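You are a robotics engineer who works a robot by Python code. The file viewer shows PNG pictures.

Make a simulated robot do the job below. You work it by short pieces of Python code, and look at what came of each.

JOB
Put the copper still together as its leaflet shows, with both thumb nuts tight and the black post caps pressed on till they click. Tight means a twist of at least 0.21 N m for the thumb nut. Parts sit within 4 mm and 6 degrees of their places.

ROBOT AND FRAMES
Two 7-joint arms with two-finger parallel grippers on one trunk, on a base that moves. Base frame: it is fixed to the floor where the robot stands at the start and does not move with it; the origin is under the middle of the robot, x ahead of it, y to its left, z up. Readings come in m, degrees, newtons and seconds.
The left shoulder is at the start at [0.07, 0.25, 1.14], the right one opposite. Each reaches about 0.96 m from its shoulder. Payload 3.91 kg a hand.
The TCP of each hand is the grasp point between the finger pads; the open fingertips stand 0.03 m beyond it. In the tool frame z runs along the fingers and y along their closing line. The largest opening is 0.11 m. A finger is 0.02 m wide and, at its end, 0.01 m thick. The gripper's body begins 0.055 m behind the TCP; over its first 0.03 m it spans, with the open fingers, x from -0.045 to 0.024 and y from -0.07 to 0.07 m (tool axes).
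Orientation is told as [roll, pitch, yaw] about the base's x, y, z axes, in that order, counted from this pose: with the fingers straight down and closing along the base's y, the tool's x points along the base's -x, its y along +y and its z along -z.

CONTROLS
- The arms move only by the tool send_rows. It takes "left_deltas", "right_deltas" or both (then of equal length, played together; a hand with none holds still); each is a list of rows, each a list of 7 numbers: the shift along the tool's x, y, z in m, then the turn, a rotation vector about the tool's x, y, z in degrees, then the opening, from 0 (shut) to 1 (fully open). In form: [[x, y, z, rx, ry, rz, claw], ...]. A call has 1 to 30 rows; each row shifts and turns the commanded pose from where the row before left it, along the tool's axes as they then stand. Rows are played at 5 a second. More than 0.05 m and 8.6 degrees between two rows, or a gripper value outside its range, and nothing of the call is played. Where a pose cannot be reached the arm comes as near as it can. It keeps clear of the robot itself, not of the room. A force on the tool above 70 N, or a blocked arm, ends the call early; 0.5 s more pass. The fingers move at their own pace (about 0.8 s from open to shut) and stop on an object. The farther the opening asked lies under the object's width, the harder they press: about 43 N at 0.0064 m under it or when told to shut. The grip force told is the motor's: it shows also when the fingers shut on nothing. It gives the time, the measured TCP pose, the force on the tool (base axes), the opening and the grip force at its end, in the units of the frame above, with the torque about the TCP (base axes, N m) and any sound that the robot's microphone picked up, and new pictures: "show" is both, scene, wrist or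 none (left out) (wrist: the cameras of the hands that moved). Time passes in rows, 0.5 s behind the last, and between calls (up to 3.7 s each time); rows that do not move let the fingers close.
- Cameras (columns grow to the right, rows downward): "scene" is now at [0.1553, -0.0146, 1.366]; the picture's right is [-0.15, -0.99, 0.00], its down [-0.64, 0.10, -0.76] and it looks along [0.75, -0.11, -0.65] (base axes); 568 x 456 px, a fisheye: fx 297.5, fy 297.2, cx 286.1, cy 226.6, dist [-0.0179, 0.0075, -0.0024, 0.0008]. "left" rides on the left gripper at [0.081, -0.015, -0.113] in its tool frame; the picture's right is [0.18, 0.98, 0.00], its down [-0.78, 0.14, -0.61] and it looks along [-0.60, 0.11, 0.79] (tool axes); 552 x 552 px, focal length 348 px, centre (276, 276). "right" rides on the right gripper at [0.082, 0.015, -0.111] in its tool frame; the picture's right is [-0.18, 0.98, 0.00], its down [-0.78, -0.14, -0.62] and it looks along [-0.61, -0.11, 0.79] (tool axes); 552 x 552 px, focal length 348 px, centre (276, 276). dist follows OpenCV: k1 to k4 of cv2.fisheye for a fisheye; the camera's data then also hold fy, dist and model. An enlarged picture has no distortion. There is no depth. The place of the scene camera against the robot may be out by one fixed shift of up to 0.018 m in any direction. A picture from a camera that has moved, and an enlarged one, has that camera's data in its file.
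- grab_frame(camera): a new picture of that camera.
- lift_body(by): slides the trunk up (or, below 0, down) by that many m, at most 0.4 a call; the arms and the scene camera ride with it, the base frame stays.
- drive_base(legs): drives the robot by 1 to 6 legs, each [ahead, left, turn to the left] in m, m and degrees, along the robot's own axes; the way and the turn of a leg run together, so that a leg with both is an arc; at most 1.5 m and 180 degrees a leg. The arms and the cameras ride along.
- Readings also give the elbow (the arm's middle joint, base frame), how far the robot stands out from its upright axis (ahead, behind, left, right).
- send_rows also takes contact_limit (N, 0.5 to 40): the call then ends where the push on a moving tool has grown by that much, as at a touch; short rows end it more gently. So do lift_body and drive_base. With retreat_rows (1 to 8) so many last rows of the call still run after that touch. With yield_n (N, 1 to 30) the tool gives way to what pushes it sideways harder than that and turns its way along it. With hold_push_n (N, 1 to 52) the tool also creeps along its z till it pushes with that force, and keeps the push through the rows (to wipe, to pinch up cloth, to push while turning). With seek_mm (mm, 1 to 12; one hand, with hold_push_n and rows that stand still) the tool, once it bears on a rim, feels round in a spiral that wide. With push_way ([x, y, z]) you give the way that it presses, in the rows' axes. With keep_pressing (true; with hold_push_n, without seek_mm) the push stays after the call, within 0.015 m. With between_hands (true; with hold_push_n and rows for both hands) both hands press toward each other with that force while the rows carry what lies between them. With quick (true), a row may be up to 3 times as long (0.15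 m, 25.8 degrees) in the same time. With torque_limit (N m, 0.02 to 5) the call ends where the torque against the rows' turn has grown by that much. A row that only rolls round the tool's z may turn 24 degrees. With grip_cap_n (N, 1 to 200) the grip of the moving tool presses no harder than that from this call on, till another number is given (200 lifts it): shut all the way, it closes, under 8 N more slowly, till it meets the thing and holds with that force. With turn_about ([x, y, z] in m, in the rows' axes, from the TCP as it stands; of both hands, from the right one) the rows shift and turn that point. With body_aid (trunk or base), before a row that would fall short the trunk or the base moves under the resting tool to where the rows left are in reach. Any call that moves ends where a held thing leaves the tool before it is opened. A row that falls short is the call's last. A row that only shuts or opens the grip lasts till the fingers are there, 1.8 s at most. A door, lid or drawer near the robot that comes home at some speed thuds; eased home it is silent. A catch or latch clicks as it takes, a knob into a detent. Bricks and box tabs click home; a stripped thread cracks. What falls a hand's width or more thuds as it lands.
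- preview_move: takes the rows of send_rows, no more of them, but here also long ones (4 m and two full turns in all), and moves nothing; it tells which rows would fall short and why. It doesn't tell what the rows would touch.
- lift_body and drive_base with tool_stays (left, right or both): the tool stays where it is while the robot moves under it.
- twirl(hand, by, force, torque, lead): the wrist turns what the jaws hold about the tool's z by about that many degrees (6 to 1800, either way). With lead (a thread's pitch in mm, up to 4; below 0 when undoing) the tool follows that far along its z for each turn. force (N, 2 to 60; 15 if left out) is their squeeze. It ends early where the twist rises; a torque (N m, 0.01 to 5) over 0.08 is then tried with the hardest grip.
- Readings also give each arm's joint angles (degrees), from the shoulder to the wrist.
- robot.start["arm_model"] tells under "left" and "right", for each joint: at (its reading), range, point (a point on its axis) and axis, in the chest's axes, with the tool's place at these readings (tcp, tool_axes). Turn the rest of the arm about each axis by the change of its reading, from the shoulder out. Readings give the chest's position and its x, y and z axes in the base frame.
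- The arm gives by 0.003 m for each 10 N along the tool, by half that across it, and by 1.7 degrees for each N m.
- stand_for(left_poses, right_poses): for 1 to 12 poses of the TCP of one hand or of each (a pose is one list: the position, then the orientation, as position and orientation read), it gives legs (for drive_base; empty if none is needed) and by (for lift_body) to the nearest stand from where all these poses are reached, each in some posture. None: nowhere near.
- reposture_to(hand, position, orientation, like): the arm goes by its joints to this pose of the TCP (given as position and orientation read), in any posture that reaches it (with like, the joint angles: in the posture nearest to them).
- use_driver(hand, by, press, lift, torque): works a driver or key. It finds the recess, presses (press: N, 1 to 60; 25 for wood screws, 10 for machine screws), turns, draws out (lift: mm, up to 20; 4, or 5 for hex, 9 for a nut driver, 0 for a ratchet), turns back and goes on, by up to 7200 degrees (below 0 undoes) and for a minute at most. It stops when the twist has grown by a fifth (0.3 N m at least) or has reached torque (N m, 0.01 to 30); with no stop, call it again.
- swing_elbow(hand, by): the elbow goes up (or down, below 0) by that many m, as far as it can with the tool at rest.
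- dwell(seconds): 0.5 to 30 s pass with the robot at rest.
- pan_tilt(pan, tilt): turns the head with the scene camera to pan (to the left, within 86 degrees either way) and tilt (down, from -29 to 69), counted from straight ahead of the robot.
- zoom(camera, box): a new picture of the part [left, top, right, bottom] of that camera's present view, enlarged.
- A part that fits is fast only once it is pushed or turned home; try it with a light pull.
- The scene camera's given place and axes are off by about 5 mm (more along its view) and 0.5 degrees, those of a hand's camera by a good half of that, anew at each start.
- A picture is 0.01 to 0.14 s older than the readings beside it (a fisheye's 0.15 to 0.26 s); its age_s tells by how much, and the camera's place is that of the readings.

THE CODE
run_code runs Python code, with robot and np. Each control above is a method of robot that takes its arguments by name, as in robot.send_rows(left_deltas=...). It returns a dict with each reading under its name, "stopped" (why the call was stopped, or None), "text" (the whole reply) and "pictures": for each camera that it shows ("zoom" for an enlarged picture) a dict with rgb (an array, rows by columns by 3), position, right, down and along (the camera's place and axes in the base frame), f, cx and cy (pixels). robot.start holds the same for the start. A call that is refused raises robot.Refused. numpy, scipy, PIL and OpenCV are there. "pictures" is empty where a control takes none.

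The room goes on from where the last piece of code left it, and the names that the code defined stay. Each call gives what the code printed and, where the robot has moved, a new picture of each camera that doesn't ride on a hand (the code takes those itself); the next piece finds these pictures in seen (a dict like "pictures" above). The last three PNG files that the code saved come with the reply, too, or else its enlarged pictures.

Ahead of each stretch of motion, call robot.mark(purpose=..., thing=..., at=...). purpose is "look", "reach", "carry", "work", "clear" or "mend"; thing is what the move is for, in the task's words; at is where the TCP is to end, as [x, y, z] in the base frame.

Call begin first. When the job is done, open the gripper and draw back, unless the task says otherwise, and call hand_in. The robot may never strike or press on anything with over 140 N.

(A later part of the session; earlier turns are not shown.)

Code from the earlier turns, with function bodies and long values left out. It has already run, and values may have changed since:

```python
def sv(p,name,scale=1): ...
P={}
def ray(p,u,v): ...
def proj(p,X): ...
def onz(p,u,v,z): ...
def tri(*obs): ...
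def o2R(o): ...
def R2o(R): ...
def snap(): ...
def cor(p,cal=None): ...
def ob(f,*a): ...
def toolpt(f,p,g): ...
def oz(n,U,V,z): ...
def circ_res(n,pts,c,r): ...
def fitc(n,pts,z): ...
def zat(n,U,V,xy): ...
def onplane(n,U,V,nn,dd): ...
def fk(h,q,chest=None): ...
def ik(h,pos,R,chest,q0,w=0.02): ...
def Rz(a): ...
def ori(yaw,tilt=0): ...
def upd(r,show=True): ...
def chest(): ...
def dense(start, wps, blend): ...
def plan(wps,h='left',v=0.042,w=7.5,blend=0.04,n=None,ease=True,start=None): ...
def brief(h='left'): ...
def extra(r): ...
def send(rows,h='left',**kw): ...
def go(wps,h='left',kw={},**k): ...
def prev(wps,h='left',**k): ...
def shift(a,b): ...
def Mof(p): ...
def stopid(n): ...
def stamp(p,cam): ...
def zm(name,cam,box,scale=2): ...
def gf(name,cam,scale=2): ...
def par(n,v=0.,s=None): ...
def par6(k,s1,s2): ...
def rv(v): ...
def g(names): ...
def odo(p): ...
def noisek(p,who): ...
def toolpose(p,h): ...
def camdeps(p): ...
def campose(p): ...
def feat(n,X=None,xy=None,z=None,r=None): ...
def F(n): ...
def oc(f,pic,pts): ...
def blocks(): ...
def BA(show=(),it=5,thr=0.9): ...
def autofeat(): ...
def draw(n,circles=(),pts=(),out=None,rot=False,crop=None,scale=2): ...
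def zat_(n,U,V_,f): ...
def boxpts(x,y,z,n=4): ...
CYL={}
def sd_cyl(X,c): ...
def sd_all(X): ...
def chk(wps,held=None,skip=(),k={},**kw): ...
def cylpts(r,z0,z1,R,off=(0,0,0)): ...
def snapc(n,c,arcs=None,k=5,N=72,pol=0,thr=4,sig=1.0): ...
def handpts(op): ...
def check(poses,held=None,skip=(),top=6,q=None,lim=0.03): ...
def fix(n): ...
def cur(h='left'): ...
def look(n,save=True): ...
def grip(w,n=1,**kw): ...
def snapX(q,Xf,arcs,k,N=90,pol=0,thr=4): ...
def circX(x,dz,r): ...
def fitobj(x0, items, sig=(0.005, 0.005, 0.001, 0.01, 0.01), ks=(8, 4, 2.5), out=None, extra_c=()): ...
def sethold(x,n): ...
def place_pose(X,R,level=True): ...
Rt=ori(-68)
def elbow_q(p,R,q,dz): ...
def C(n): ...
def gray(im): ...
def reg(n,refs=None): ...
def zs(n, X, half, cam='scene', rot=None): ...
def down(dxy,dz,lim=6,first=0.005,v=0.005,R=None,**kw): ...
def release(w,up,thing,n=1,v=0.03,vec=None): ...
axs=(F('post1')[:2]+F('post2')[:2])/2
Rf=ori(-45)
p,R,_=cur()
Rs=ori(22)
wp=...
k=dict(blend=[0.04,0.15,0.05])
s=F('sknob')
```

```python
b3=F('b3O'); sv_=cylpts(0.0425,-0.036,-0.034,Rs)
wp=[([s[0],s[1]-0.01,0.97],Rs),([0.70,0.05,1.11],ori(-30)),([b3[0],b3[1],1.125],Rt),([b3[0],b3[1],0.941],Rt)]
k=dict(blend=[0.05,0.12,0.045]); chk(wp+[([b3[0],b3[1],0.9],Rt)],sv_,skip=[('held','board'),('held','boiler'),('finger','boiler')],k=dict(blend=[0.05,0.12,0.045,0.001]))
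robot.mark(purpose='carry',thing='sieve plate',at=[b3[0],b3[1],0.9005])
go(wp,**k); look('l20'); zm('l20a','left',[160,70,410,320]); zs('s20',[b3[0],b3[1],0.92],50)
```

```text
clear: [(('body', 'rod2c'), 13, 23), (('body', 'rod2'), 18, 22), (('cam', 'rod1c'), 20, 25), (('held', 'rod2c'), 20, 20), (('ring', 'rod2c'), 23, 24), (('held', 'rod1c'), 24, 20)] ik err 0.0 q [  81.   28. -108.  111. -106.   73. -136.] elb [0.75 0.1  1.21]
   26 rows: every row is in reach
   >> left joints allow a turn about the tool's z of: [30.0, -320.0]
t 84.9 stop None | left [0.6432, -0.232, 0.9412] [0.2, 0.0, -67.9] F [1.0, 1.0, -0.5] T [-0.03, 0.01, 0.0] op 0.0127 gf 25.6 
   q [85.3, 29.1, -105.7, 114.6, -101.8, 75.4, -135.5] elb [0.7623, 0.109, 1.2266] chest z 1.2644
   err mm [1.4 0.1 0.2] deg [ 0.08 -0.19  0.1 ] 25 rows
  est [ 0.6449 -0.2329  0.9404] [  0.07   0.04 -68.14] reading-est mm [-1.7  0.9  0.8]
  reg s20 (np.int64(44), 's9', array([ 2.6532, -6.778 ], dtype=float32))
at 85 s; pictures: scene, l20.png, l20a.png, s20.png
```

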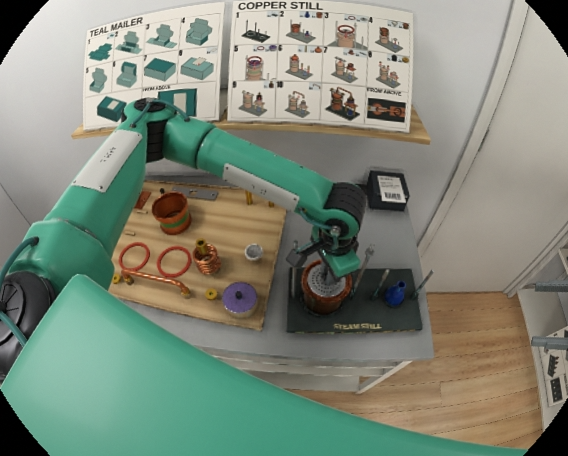

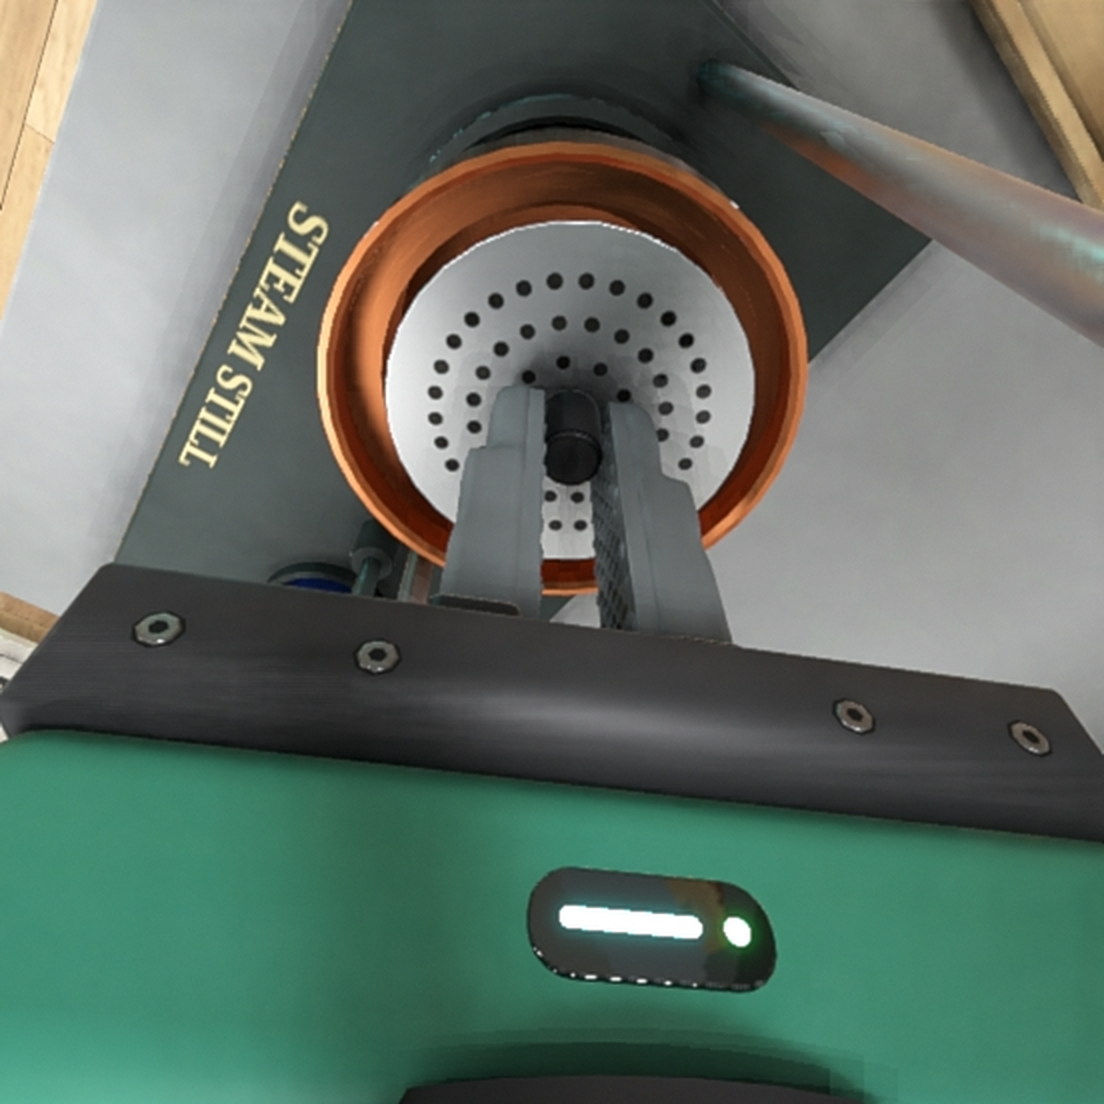

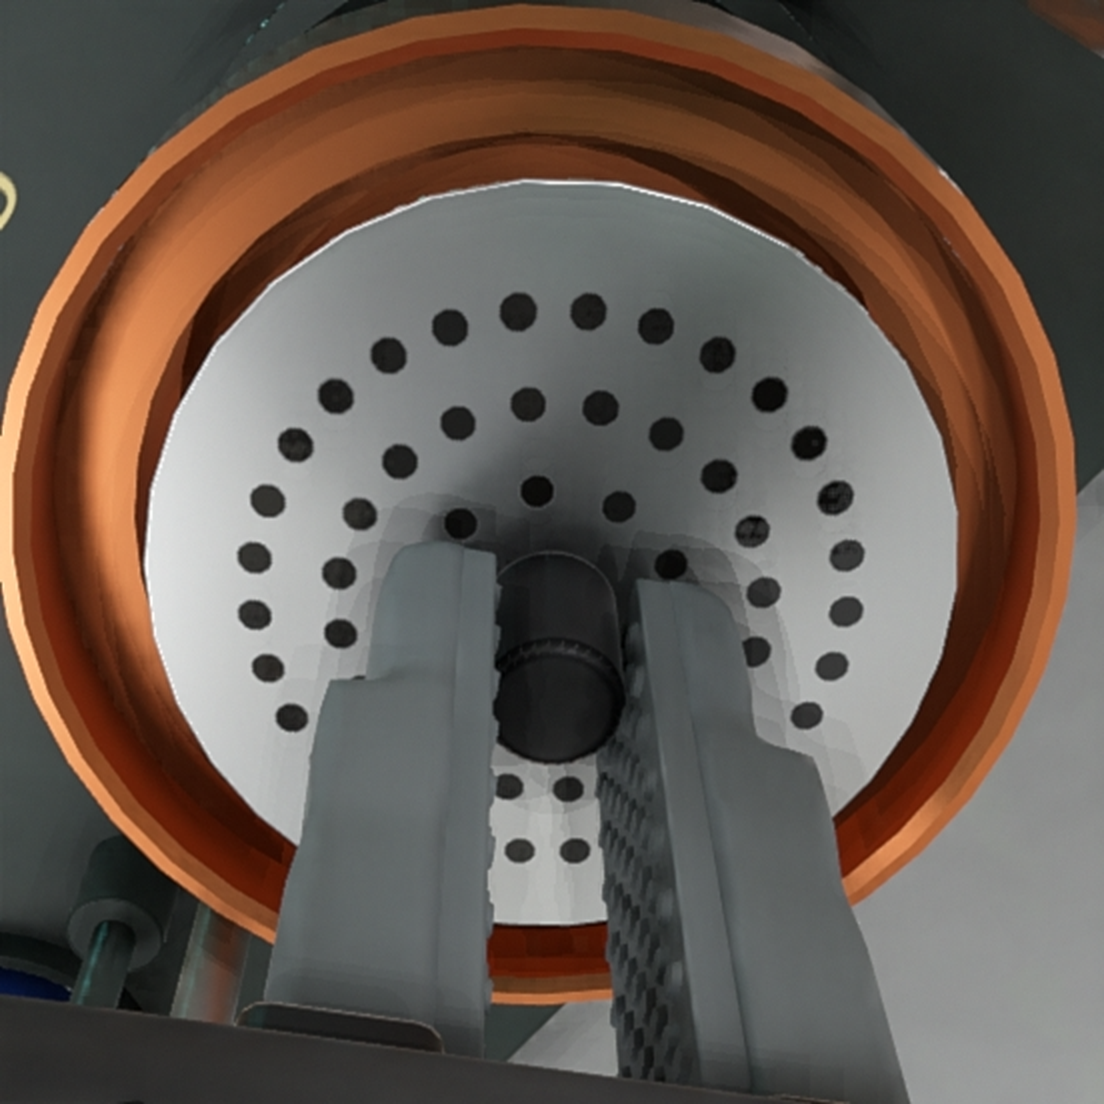

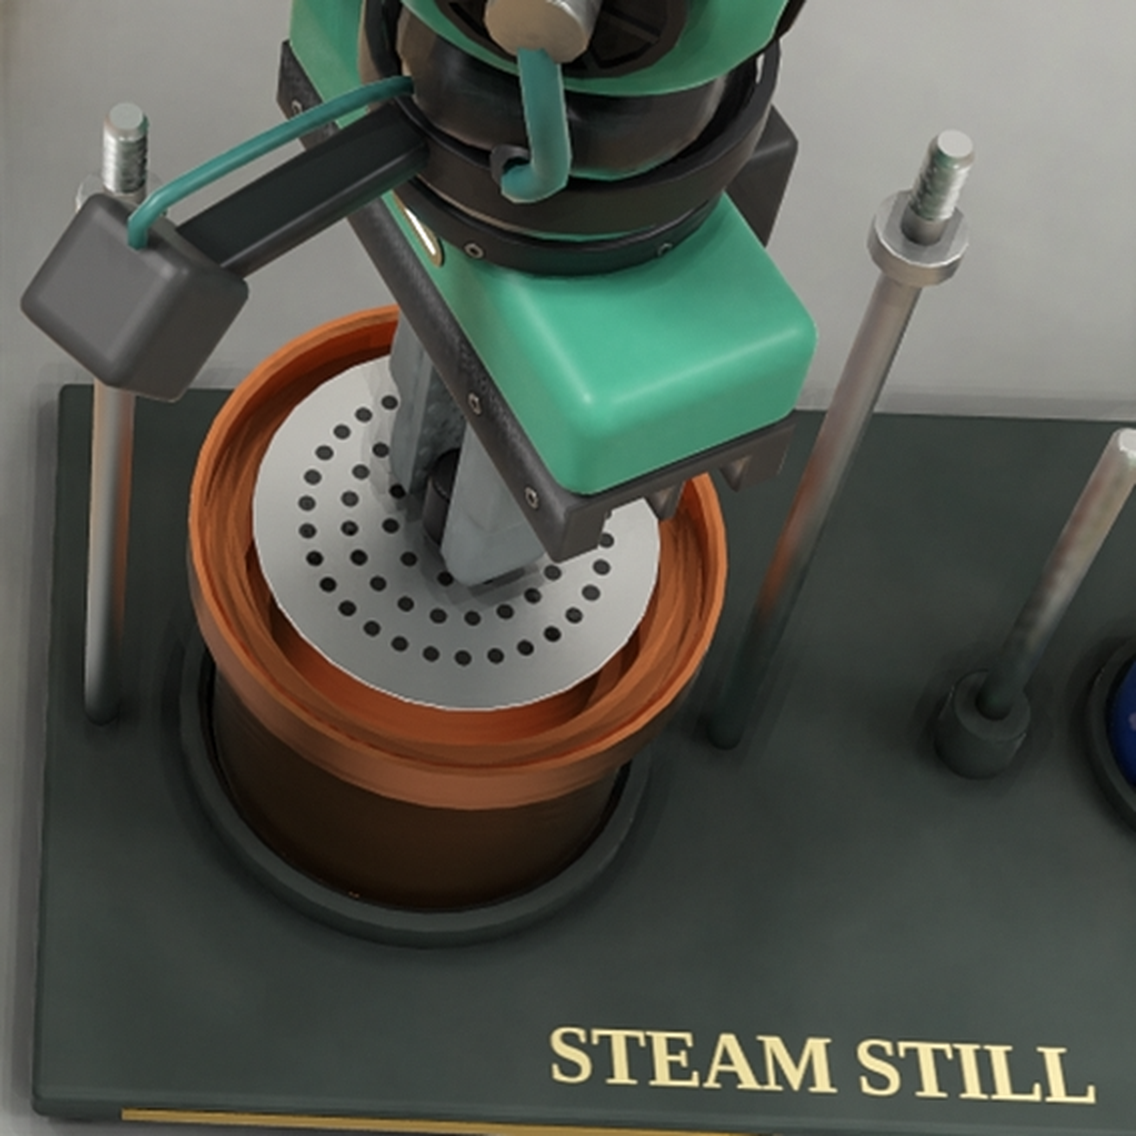

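```python
P['s20'].pop('reg')
ob('rod1','s20',126,116); ob('rod2','s20',954,143); ob('stripe','s20',122,1114)
oc('b3O','l20a',[(1076,480),(550,1003),(540,3),(860,900),(200,895),(30,690),(20,370),(1030,290),(980,770),(280,66),(800,56)]); oc('b3O','s20',[(189,520),(727,560),(480,772),(300,332),(300,715),(640,720)])
ob(('left','scr',0),'s20',532,497); ob(('left','scr',1),'s20',475,403)
BA(['b3O'],thr=3.5); fix('l20'); t,R=toolpose(P['l20'],'left')
x=fitobj(t+[0,0,-0.0345],[('l20a',0,0.0425,[(147,555),(957,550),(560,180),(550,925),(270,285),(830,280),(240,765),(880,762)],'pts'),('s20',0,0.0425,[(60,260)])],sig=(.003,.003,.002,.01,.01),ks=(8,3),extra_c=['b3O'])
print(F('b3O')[:2]-x[:2])
```

```text
cost 478.1 n 922 N 338
b3O       [ 0.6424 -0.2323  0.9051  0.0557] [0.5 0.5 1.  0.1]
  est [ 0.6448 -0.234   0.94  ] [  0.08   0.15 -68.11] reading-est mm [-1.6  2.   1.2]
  fit [ 0.6442 -0.2325  0.9028] tilt [-0.1  -2.43] sd [0.3 0.2 0.7] [0.6 0.6] n [8, 51] rms 0.91
[-0.0018  0.0002]
at 85 s; pictures: l20a.png, s20.png
```

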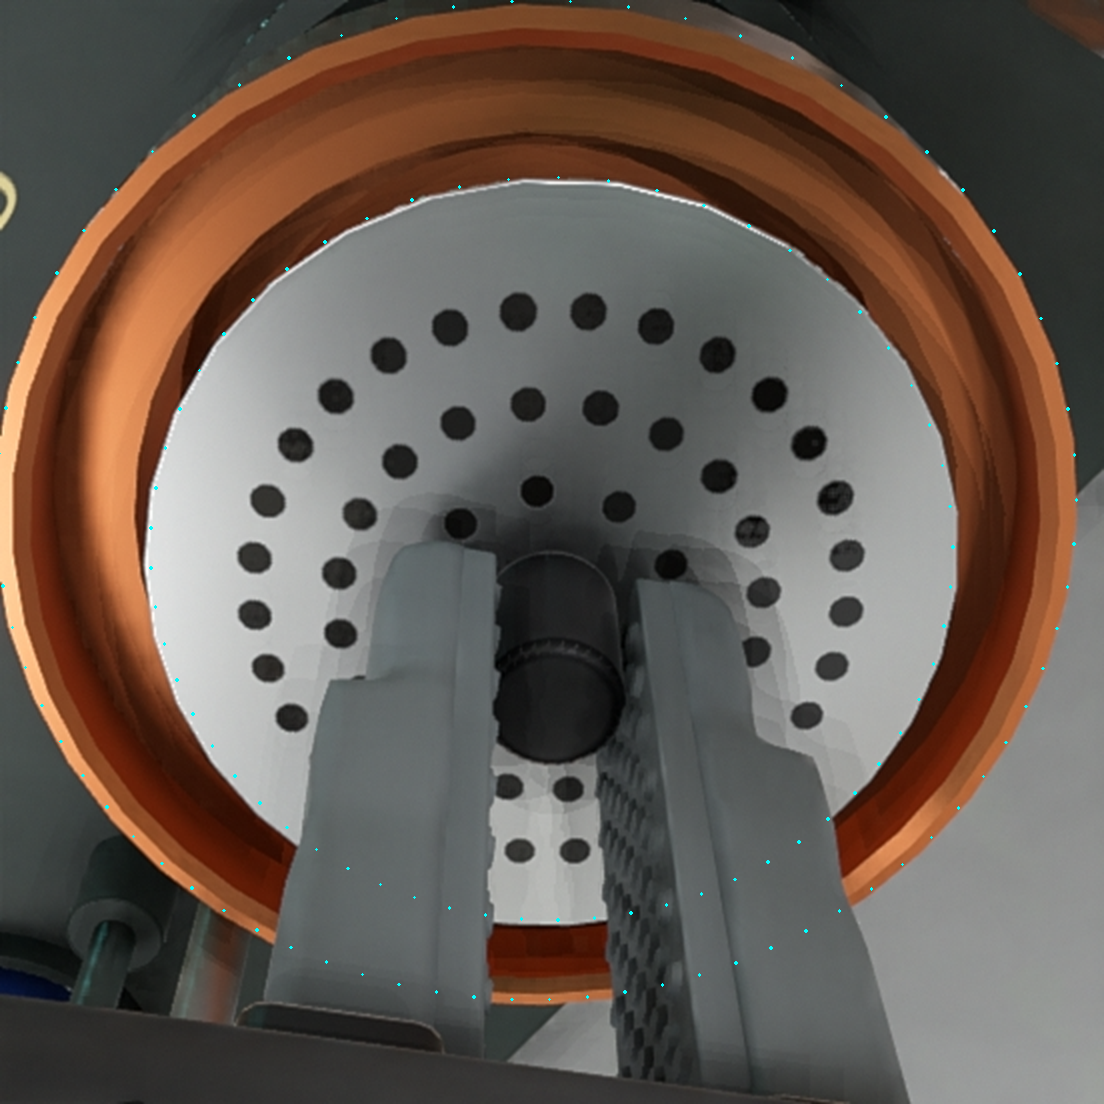

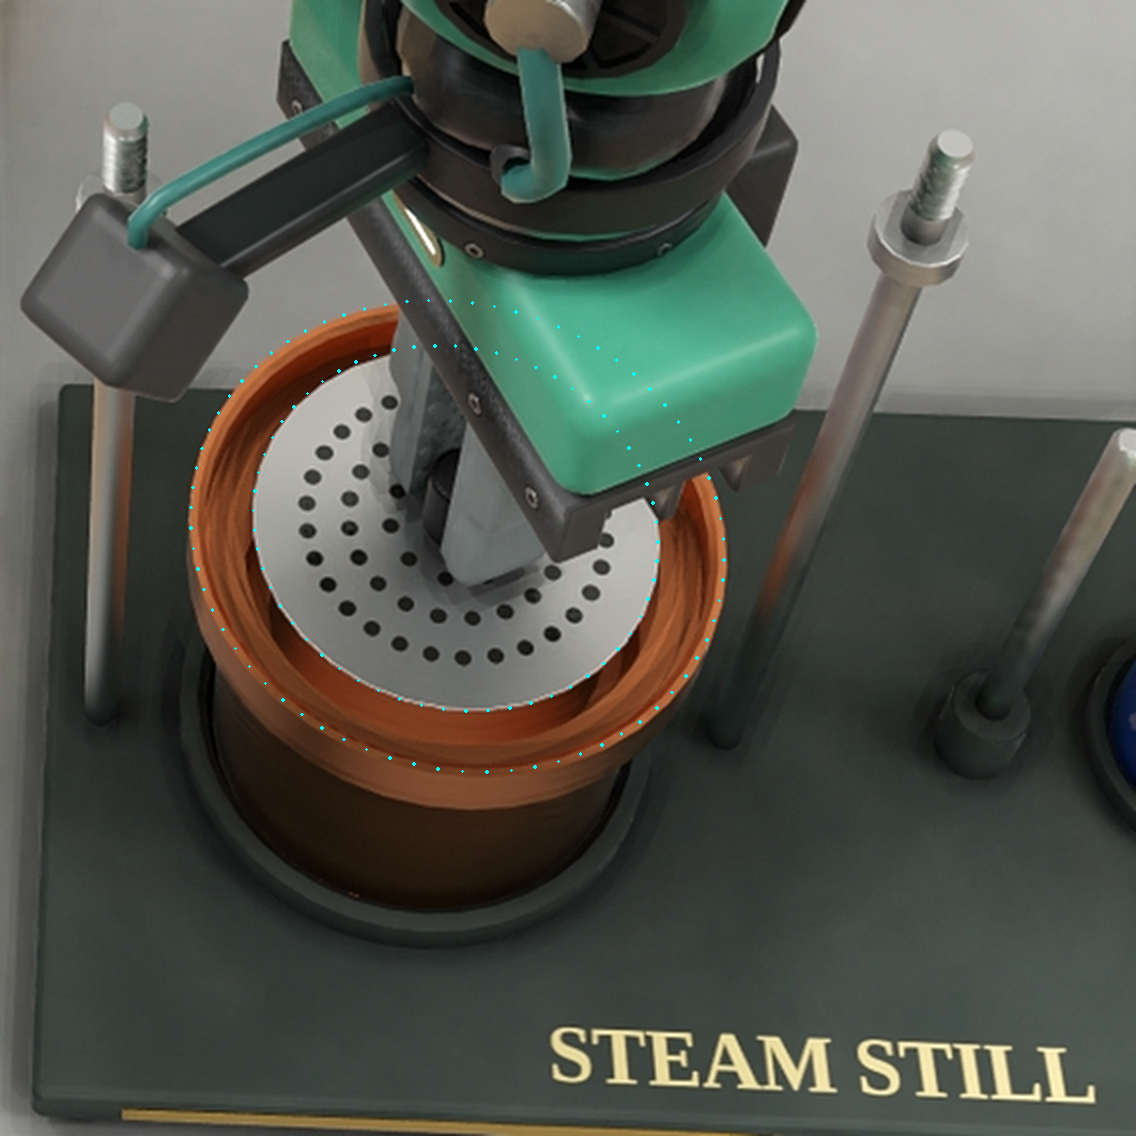

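```python
down([-0.002,0.0008],0.045,lim=4); look('l21')
```

```text
>> left joints allow a turn about the tool's z of: [40.0, -320.0]
   >> stopped in row 4 (left hand): the force on the tool changed by as much as was asked; the commanded pose now lies on the row's line, as far along as the tool got
t 86.3 stop stopped in row 4 (left hand): the force on the tool changed by as much as was asked; the commanded pose now lies on the row's line, as far along as the tool got | left [0.6408, -0.2314, 0.9319] [0.2, 0.0, -67.9] F [0.5, -0.1, -0.9] T [0.02, 0.0, -0.03] op 0.0127 gf 24.8 
   q [84.3, 29.1, -106.3, 114.4, -103.0, 74.8, -135.3] elb [0.7597, 0.1111, 1.2221] chest z 1.2644
   err mm [-2.   1.8 36.9] deg [-0.09 -0.17  0.21] 10 rows
  est [ 0.6417 -0.2322  0.9306] [ -0.02  -0.01 -68.02] reading-est mm [-0.9  0.8  1.3]
at 86 s; pictures: scene, l21.png
```

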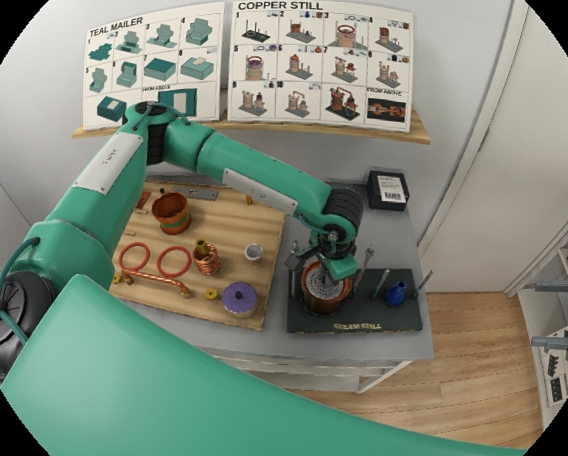

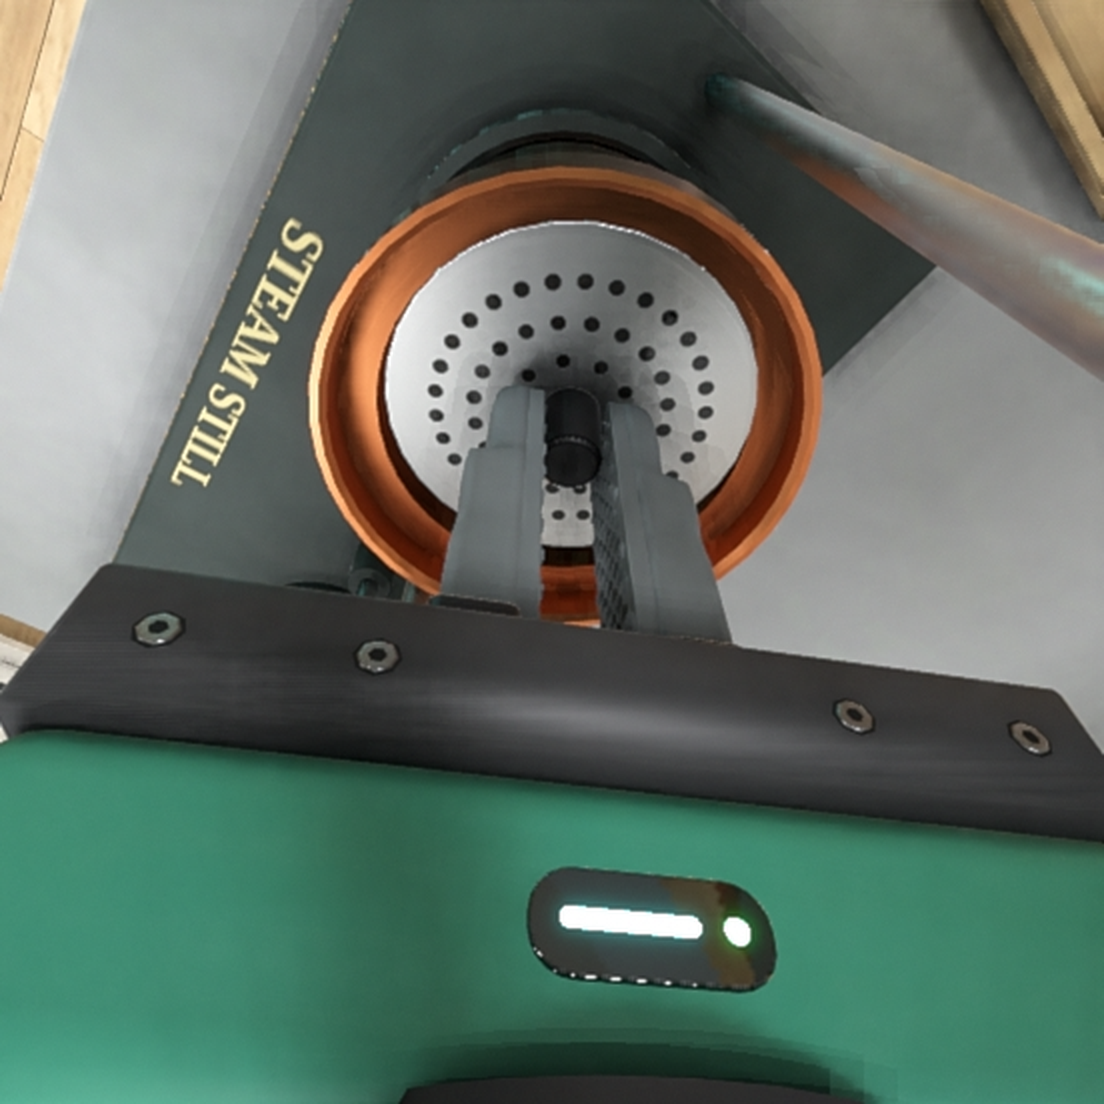

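```python
zm('l21a','left',[145,70,425,350]); zs('s21',[b3[0],b3[1],0.92],50); zs('r21',[b3[0],b3[1],0.9],55,'right')
```

```text
reg s21 (np.int64(44), 's9', array([ 2.7936, -6.7504], dtype=float32))
  reg r21 (np.int64(41), 'r5a', array([-0.3944, -0.3142], dtype=float32))
at 86 s; pictures: l21a.png, s21.png, r21.png
```

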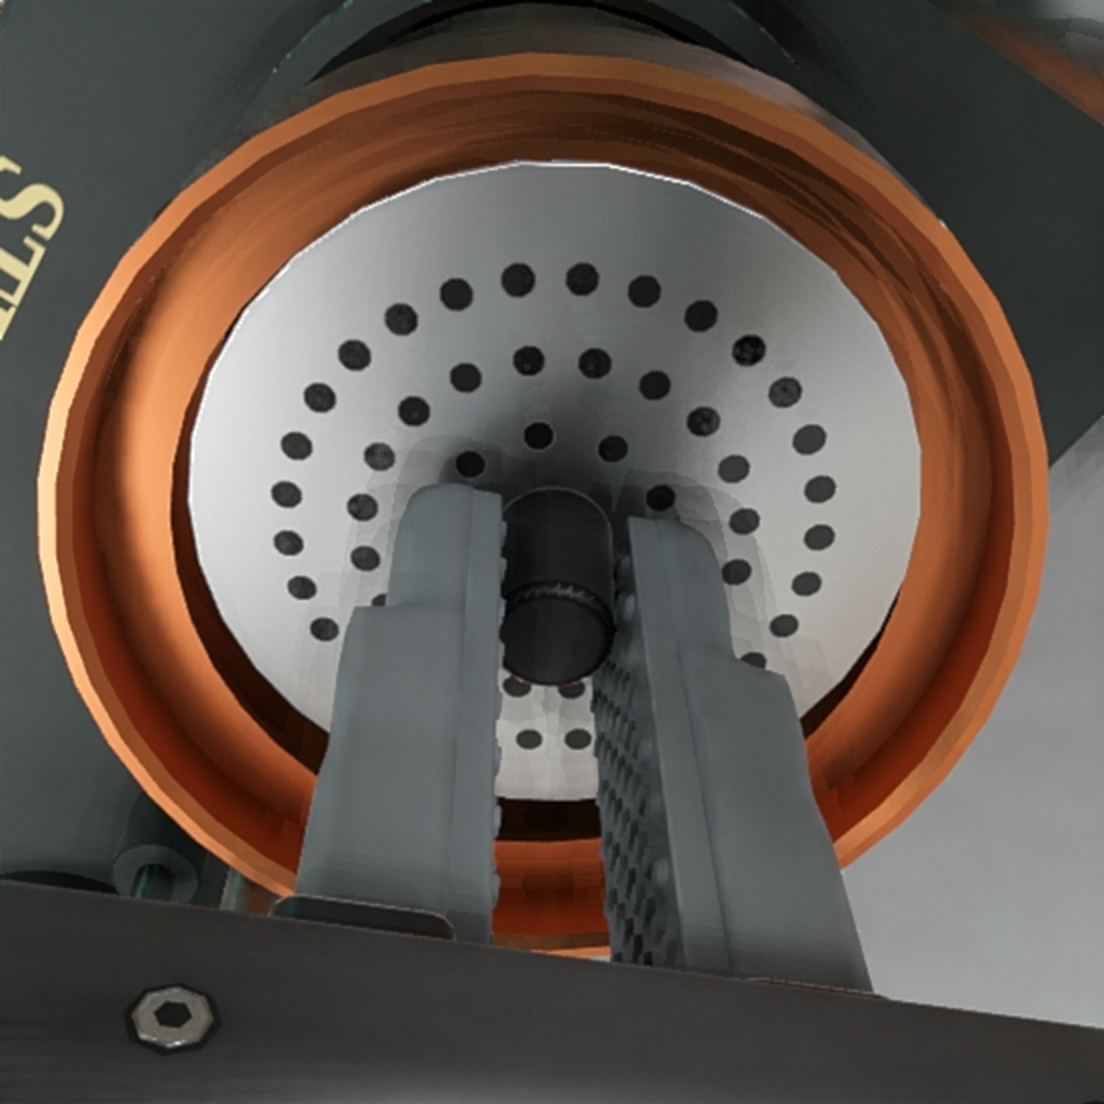

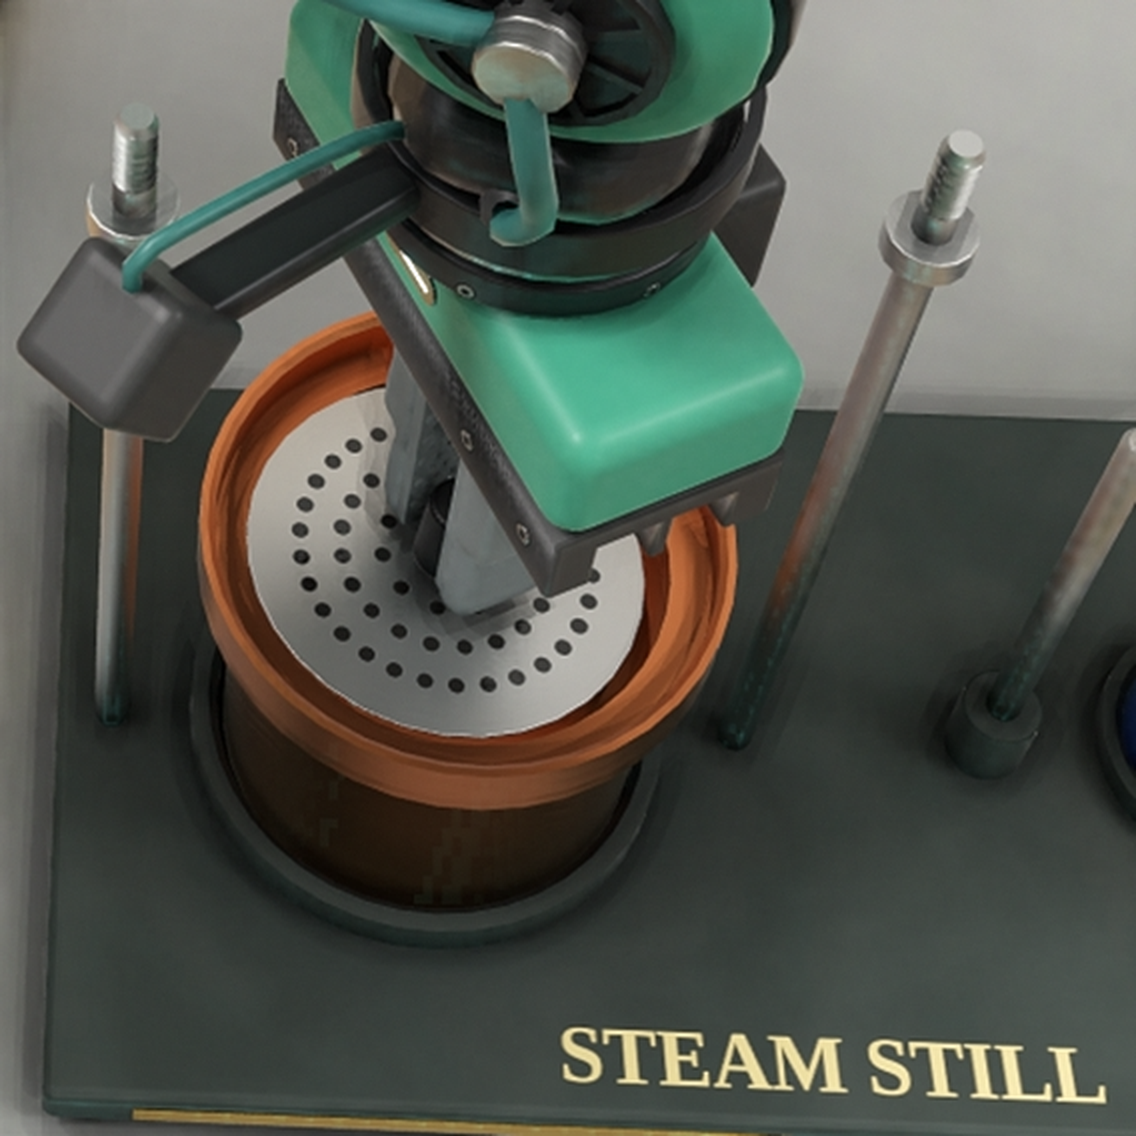

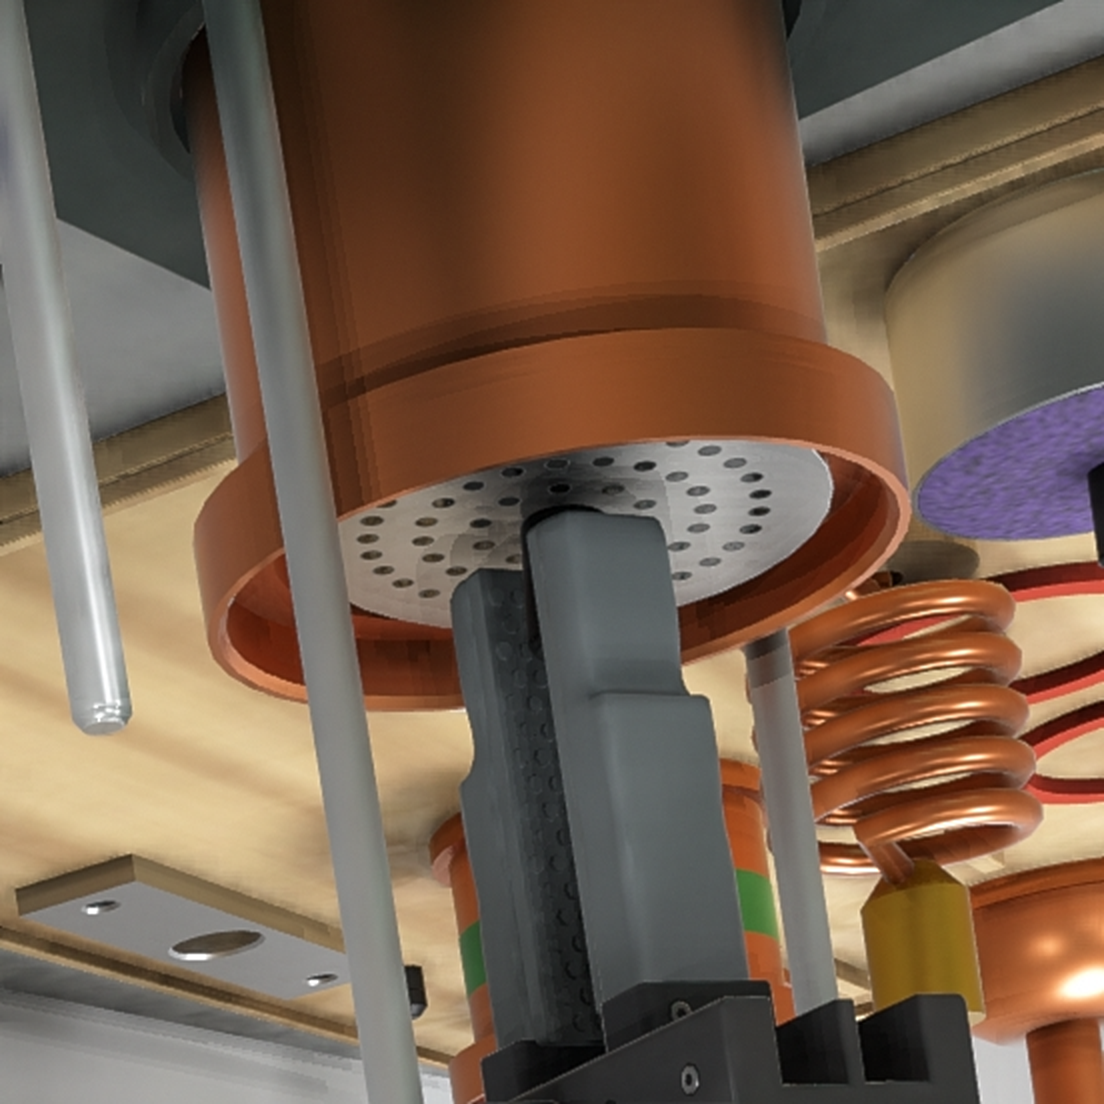

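```python
P['s21'].pop('reg'); P['r21'].pop('reg')
ob('rod1','s21',137,116); ob('rod2','s21',966,143); ob('stripe','s21',133,1114); ob('post1','r21',103,726); ob('yokeC','r21',216,944); ob('yokeR','r21',99,907); ob('yokeL','r21',322,980)
oc('b3O','l21a',[(38,505),(1049,505),(550,53),(560,957),(70,680),(200,850),(940,800),(1020,640),(270,132),(820,132)]); oc('b3O','s21',[(199,520),(738,560),(490,772),(310,332),(310,715),(650,720)]); oc('b3O','r21',[(210,640),(911,505),(400,711),(720,435),(500,464),(800,625)])
ob(('left','scr',0),'s21',524,534); ob(('left','scr',1),'s21',467,440)
BA(['b3O','cal'],thr=3.5); fix('l21'); t,R=toolpose(P['l21'],'left')
x=fitobj(t+[0,0,-0.0345],[('l21a',0,0.0425,[(189,480),(921,470),(560,160),(550,801),(290,255),(810,248),(260,672),(850,675)],'pts'),('s21',0,0.0425,[(247,540),(644,590),(460,735),(310,420),(320,682),(590,695)],'pts'),('r21',0,0.0425,[(833,487),(750,575),(400,622),(690,603)],'pts')],sig=(.004,.004,.003,.06,.06),ks=(8,3),extra_c=['b3O',[*F('b3O')[:2],F('b3O')[2]-0.0095,0.0439]])
print(F('b3O')[:2]-x[:2])
```

```text
cost 511.6 n 962 N 356
scene [ 5.8  3.3 -6.2] [-0.24  0.26  0.  ] +- [1.7 2.7 2.7] [0.05 0.05 0.05]
left [-3.2  1.3  2.9] [-0.83 -0.04 -0.37] +- [0.2 0.8 0.6] [0.06 0.05 0.05]
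right [-0.4  4.7  1. ] [0.15 0.07 0.22] +- [0.2 0.8 0.6] [0.05 0.05 0.05]
shift [-0.0023 -0.0027  0.0032] odo [-0.0009  0.0006 -0.0004] G [ 0.0237 -0.064   0.0254  0.0462  0.0096  0.0011  0.0302  0.0003]
b3O       [ 0.6418 -0.2323  0.9059  0.0557] [0.3 0.4 0.8 0.1]
  est [ 0.6425 -0.2319  0.9296] [ -0.     0.04 -68.  ] reading-est mm [-1.7  0.5  2.3]
  fit [ 0.641  -0.2287  0.8952] tilt [5.13 1.08] sd [0.2 0.2 0.2] [0.4 0.4] n [8, 6, 4] rms 0.82
[ 0.0007 -0.0036]
at 86 s; pictures: l21a.png, s21.png, r21.png
```

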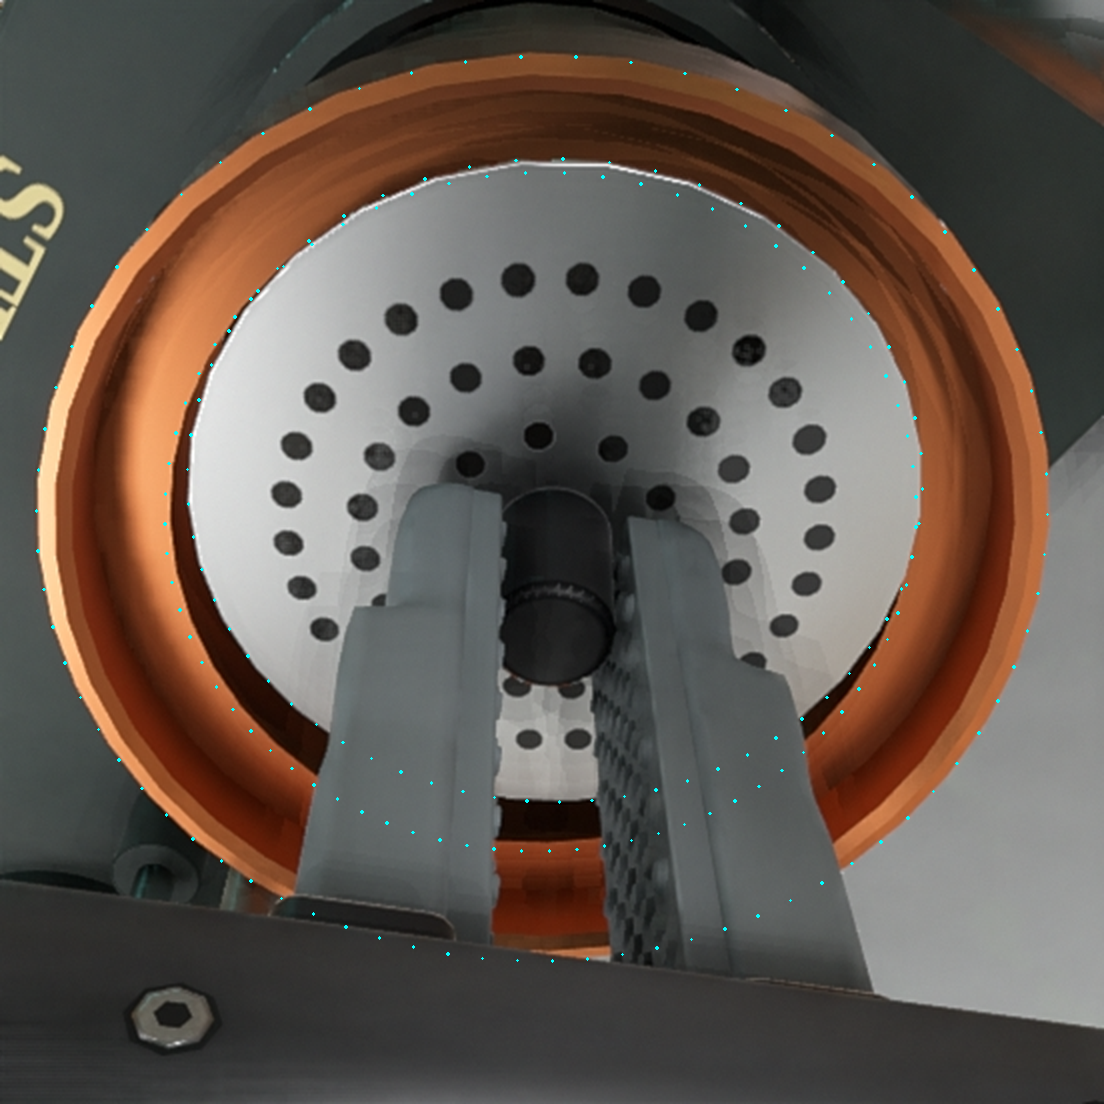

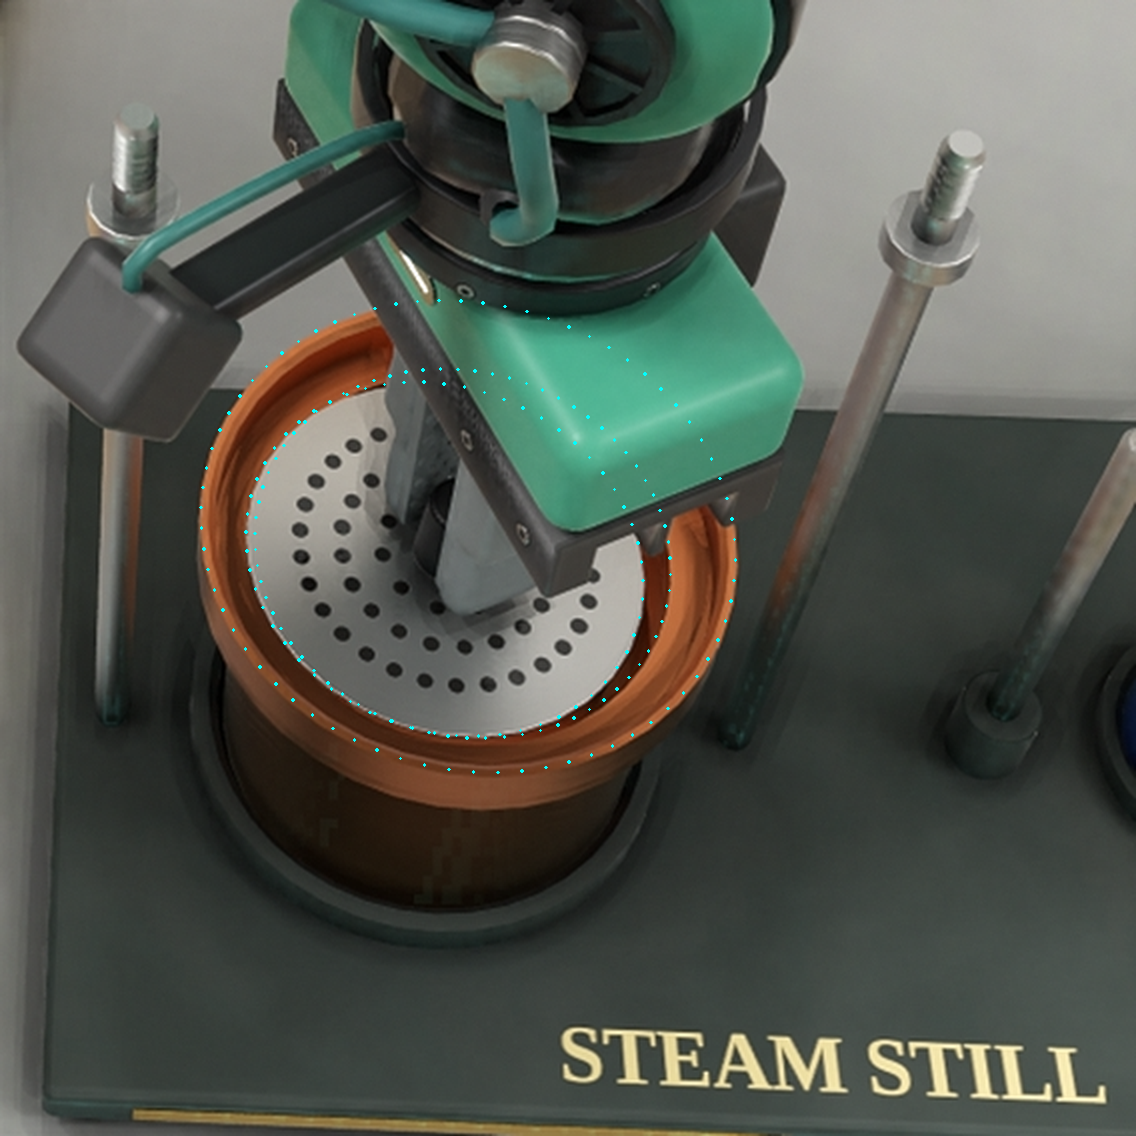

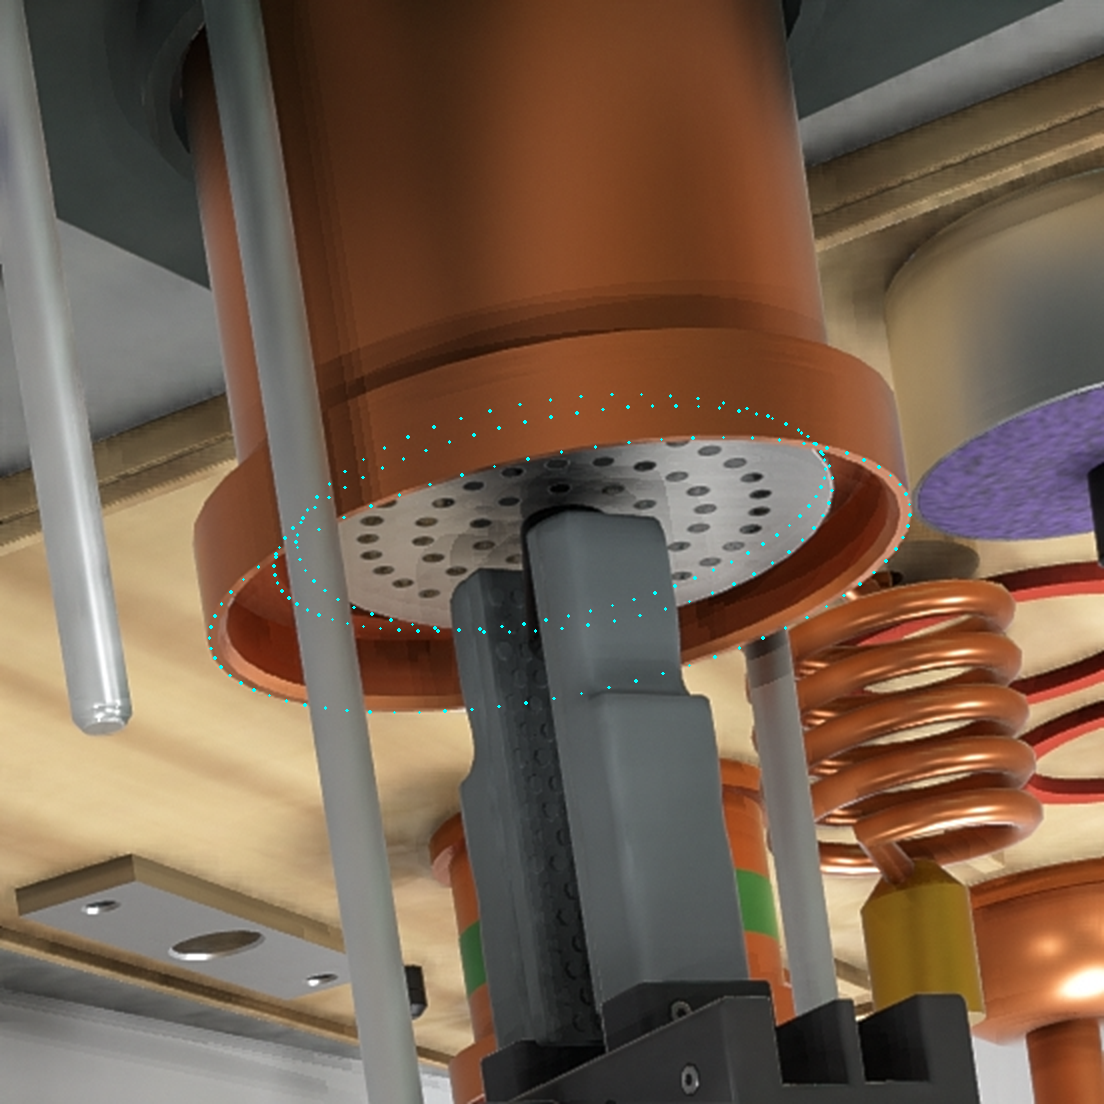

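```python
print(toolpose(P['l20'],'left')[0],toolpose(P['l21'],'left')[0])
robot.mark(purpose='mend',thing='sieve plate',at=[b3[0],b3[1],0.9005])
p,R,_=cur(); a=p+[0.0007,-0.0034,0.0003]
rows1,_=plan([(a,R)],n=2,ease=False); rows2,_=plan([(a+[0,0,-0.034],R)],v=0.005,ease=False,start=(a,R,0))
send(rows1+rows2,contact_limit=4); look('l22')
```

```text
[ 0.6442 -0.234   0.9407] [ 0.6425 -0.2319  0.9296]
   >> left joints allow a turn about the tool's z of: [40.0, -330.0]
   >> stopped in row 9 (left hand): the force on the tool changed by as much as was asked; the commanded pose now lies on the row's line, as far along as the tool got
t 88.8 stop stopped in row 9 (left hand): the force on the tool changed by as much as was asked; the commanded pose now lies on the row's line, as far along as the tool got | left [0.6414, -0.2353, 0.9041] [0.1, -0.2, -67.9] F [0.5, 0.4, -1.2] T [-0.03, -0.01, 0.0] op 0.0127 gf 24.9 
   q [81.9, 28.1, -107.6, 112.4, -105.7, 73.1, -135.3] elb [0.7574, 0.1015, 1.2101] chest z 1.2644
  est [ 0.6433 -0.2356  0.9028] [  0.05  -0.2  -68.18] reading-est mm [-1.9  0.3  1.3]
at 89 s; pictures: scene, l22.png
```

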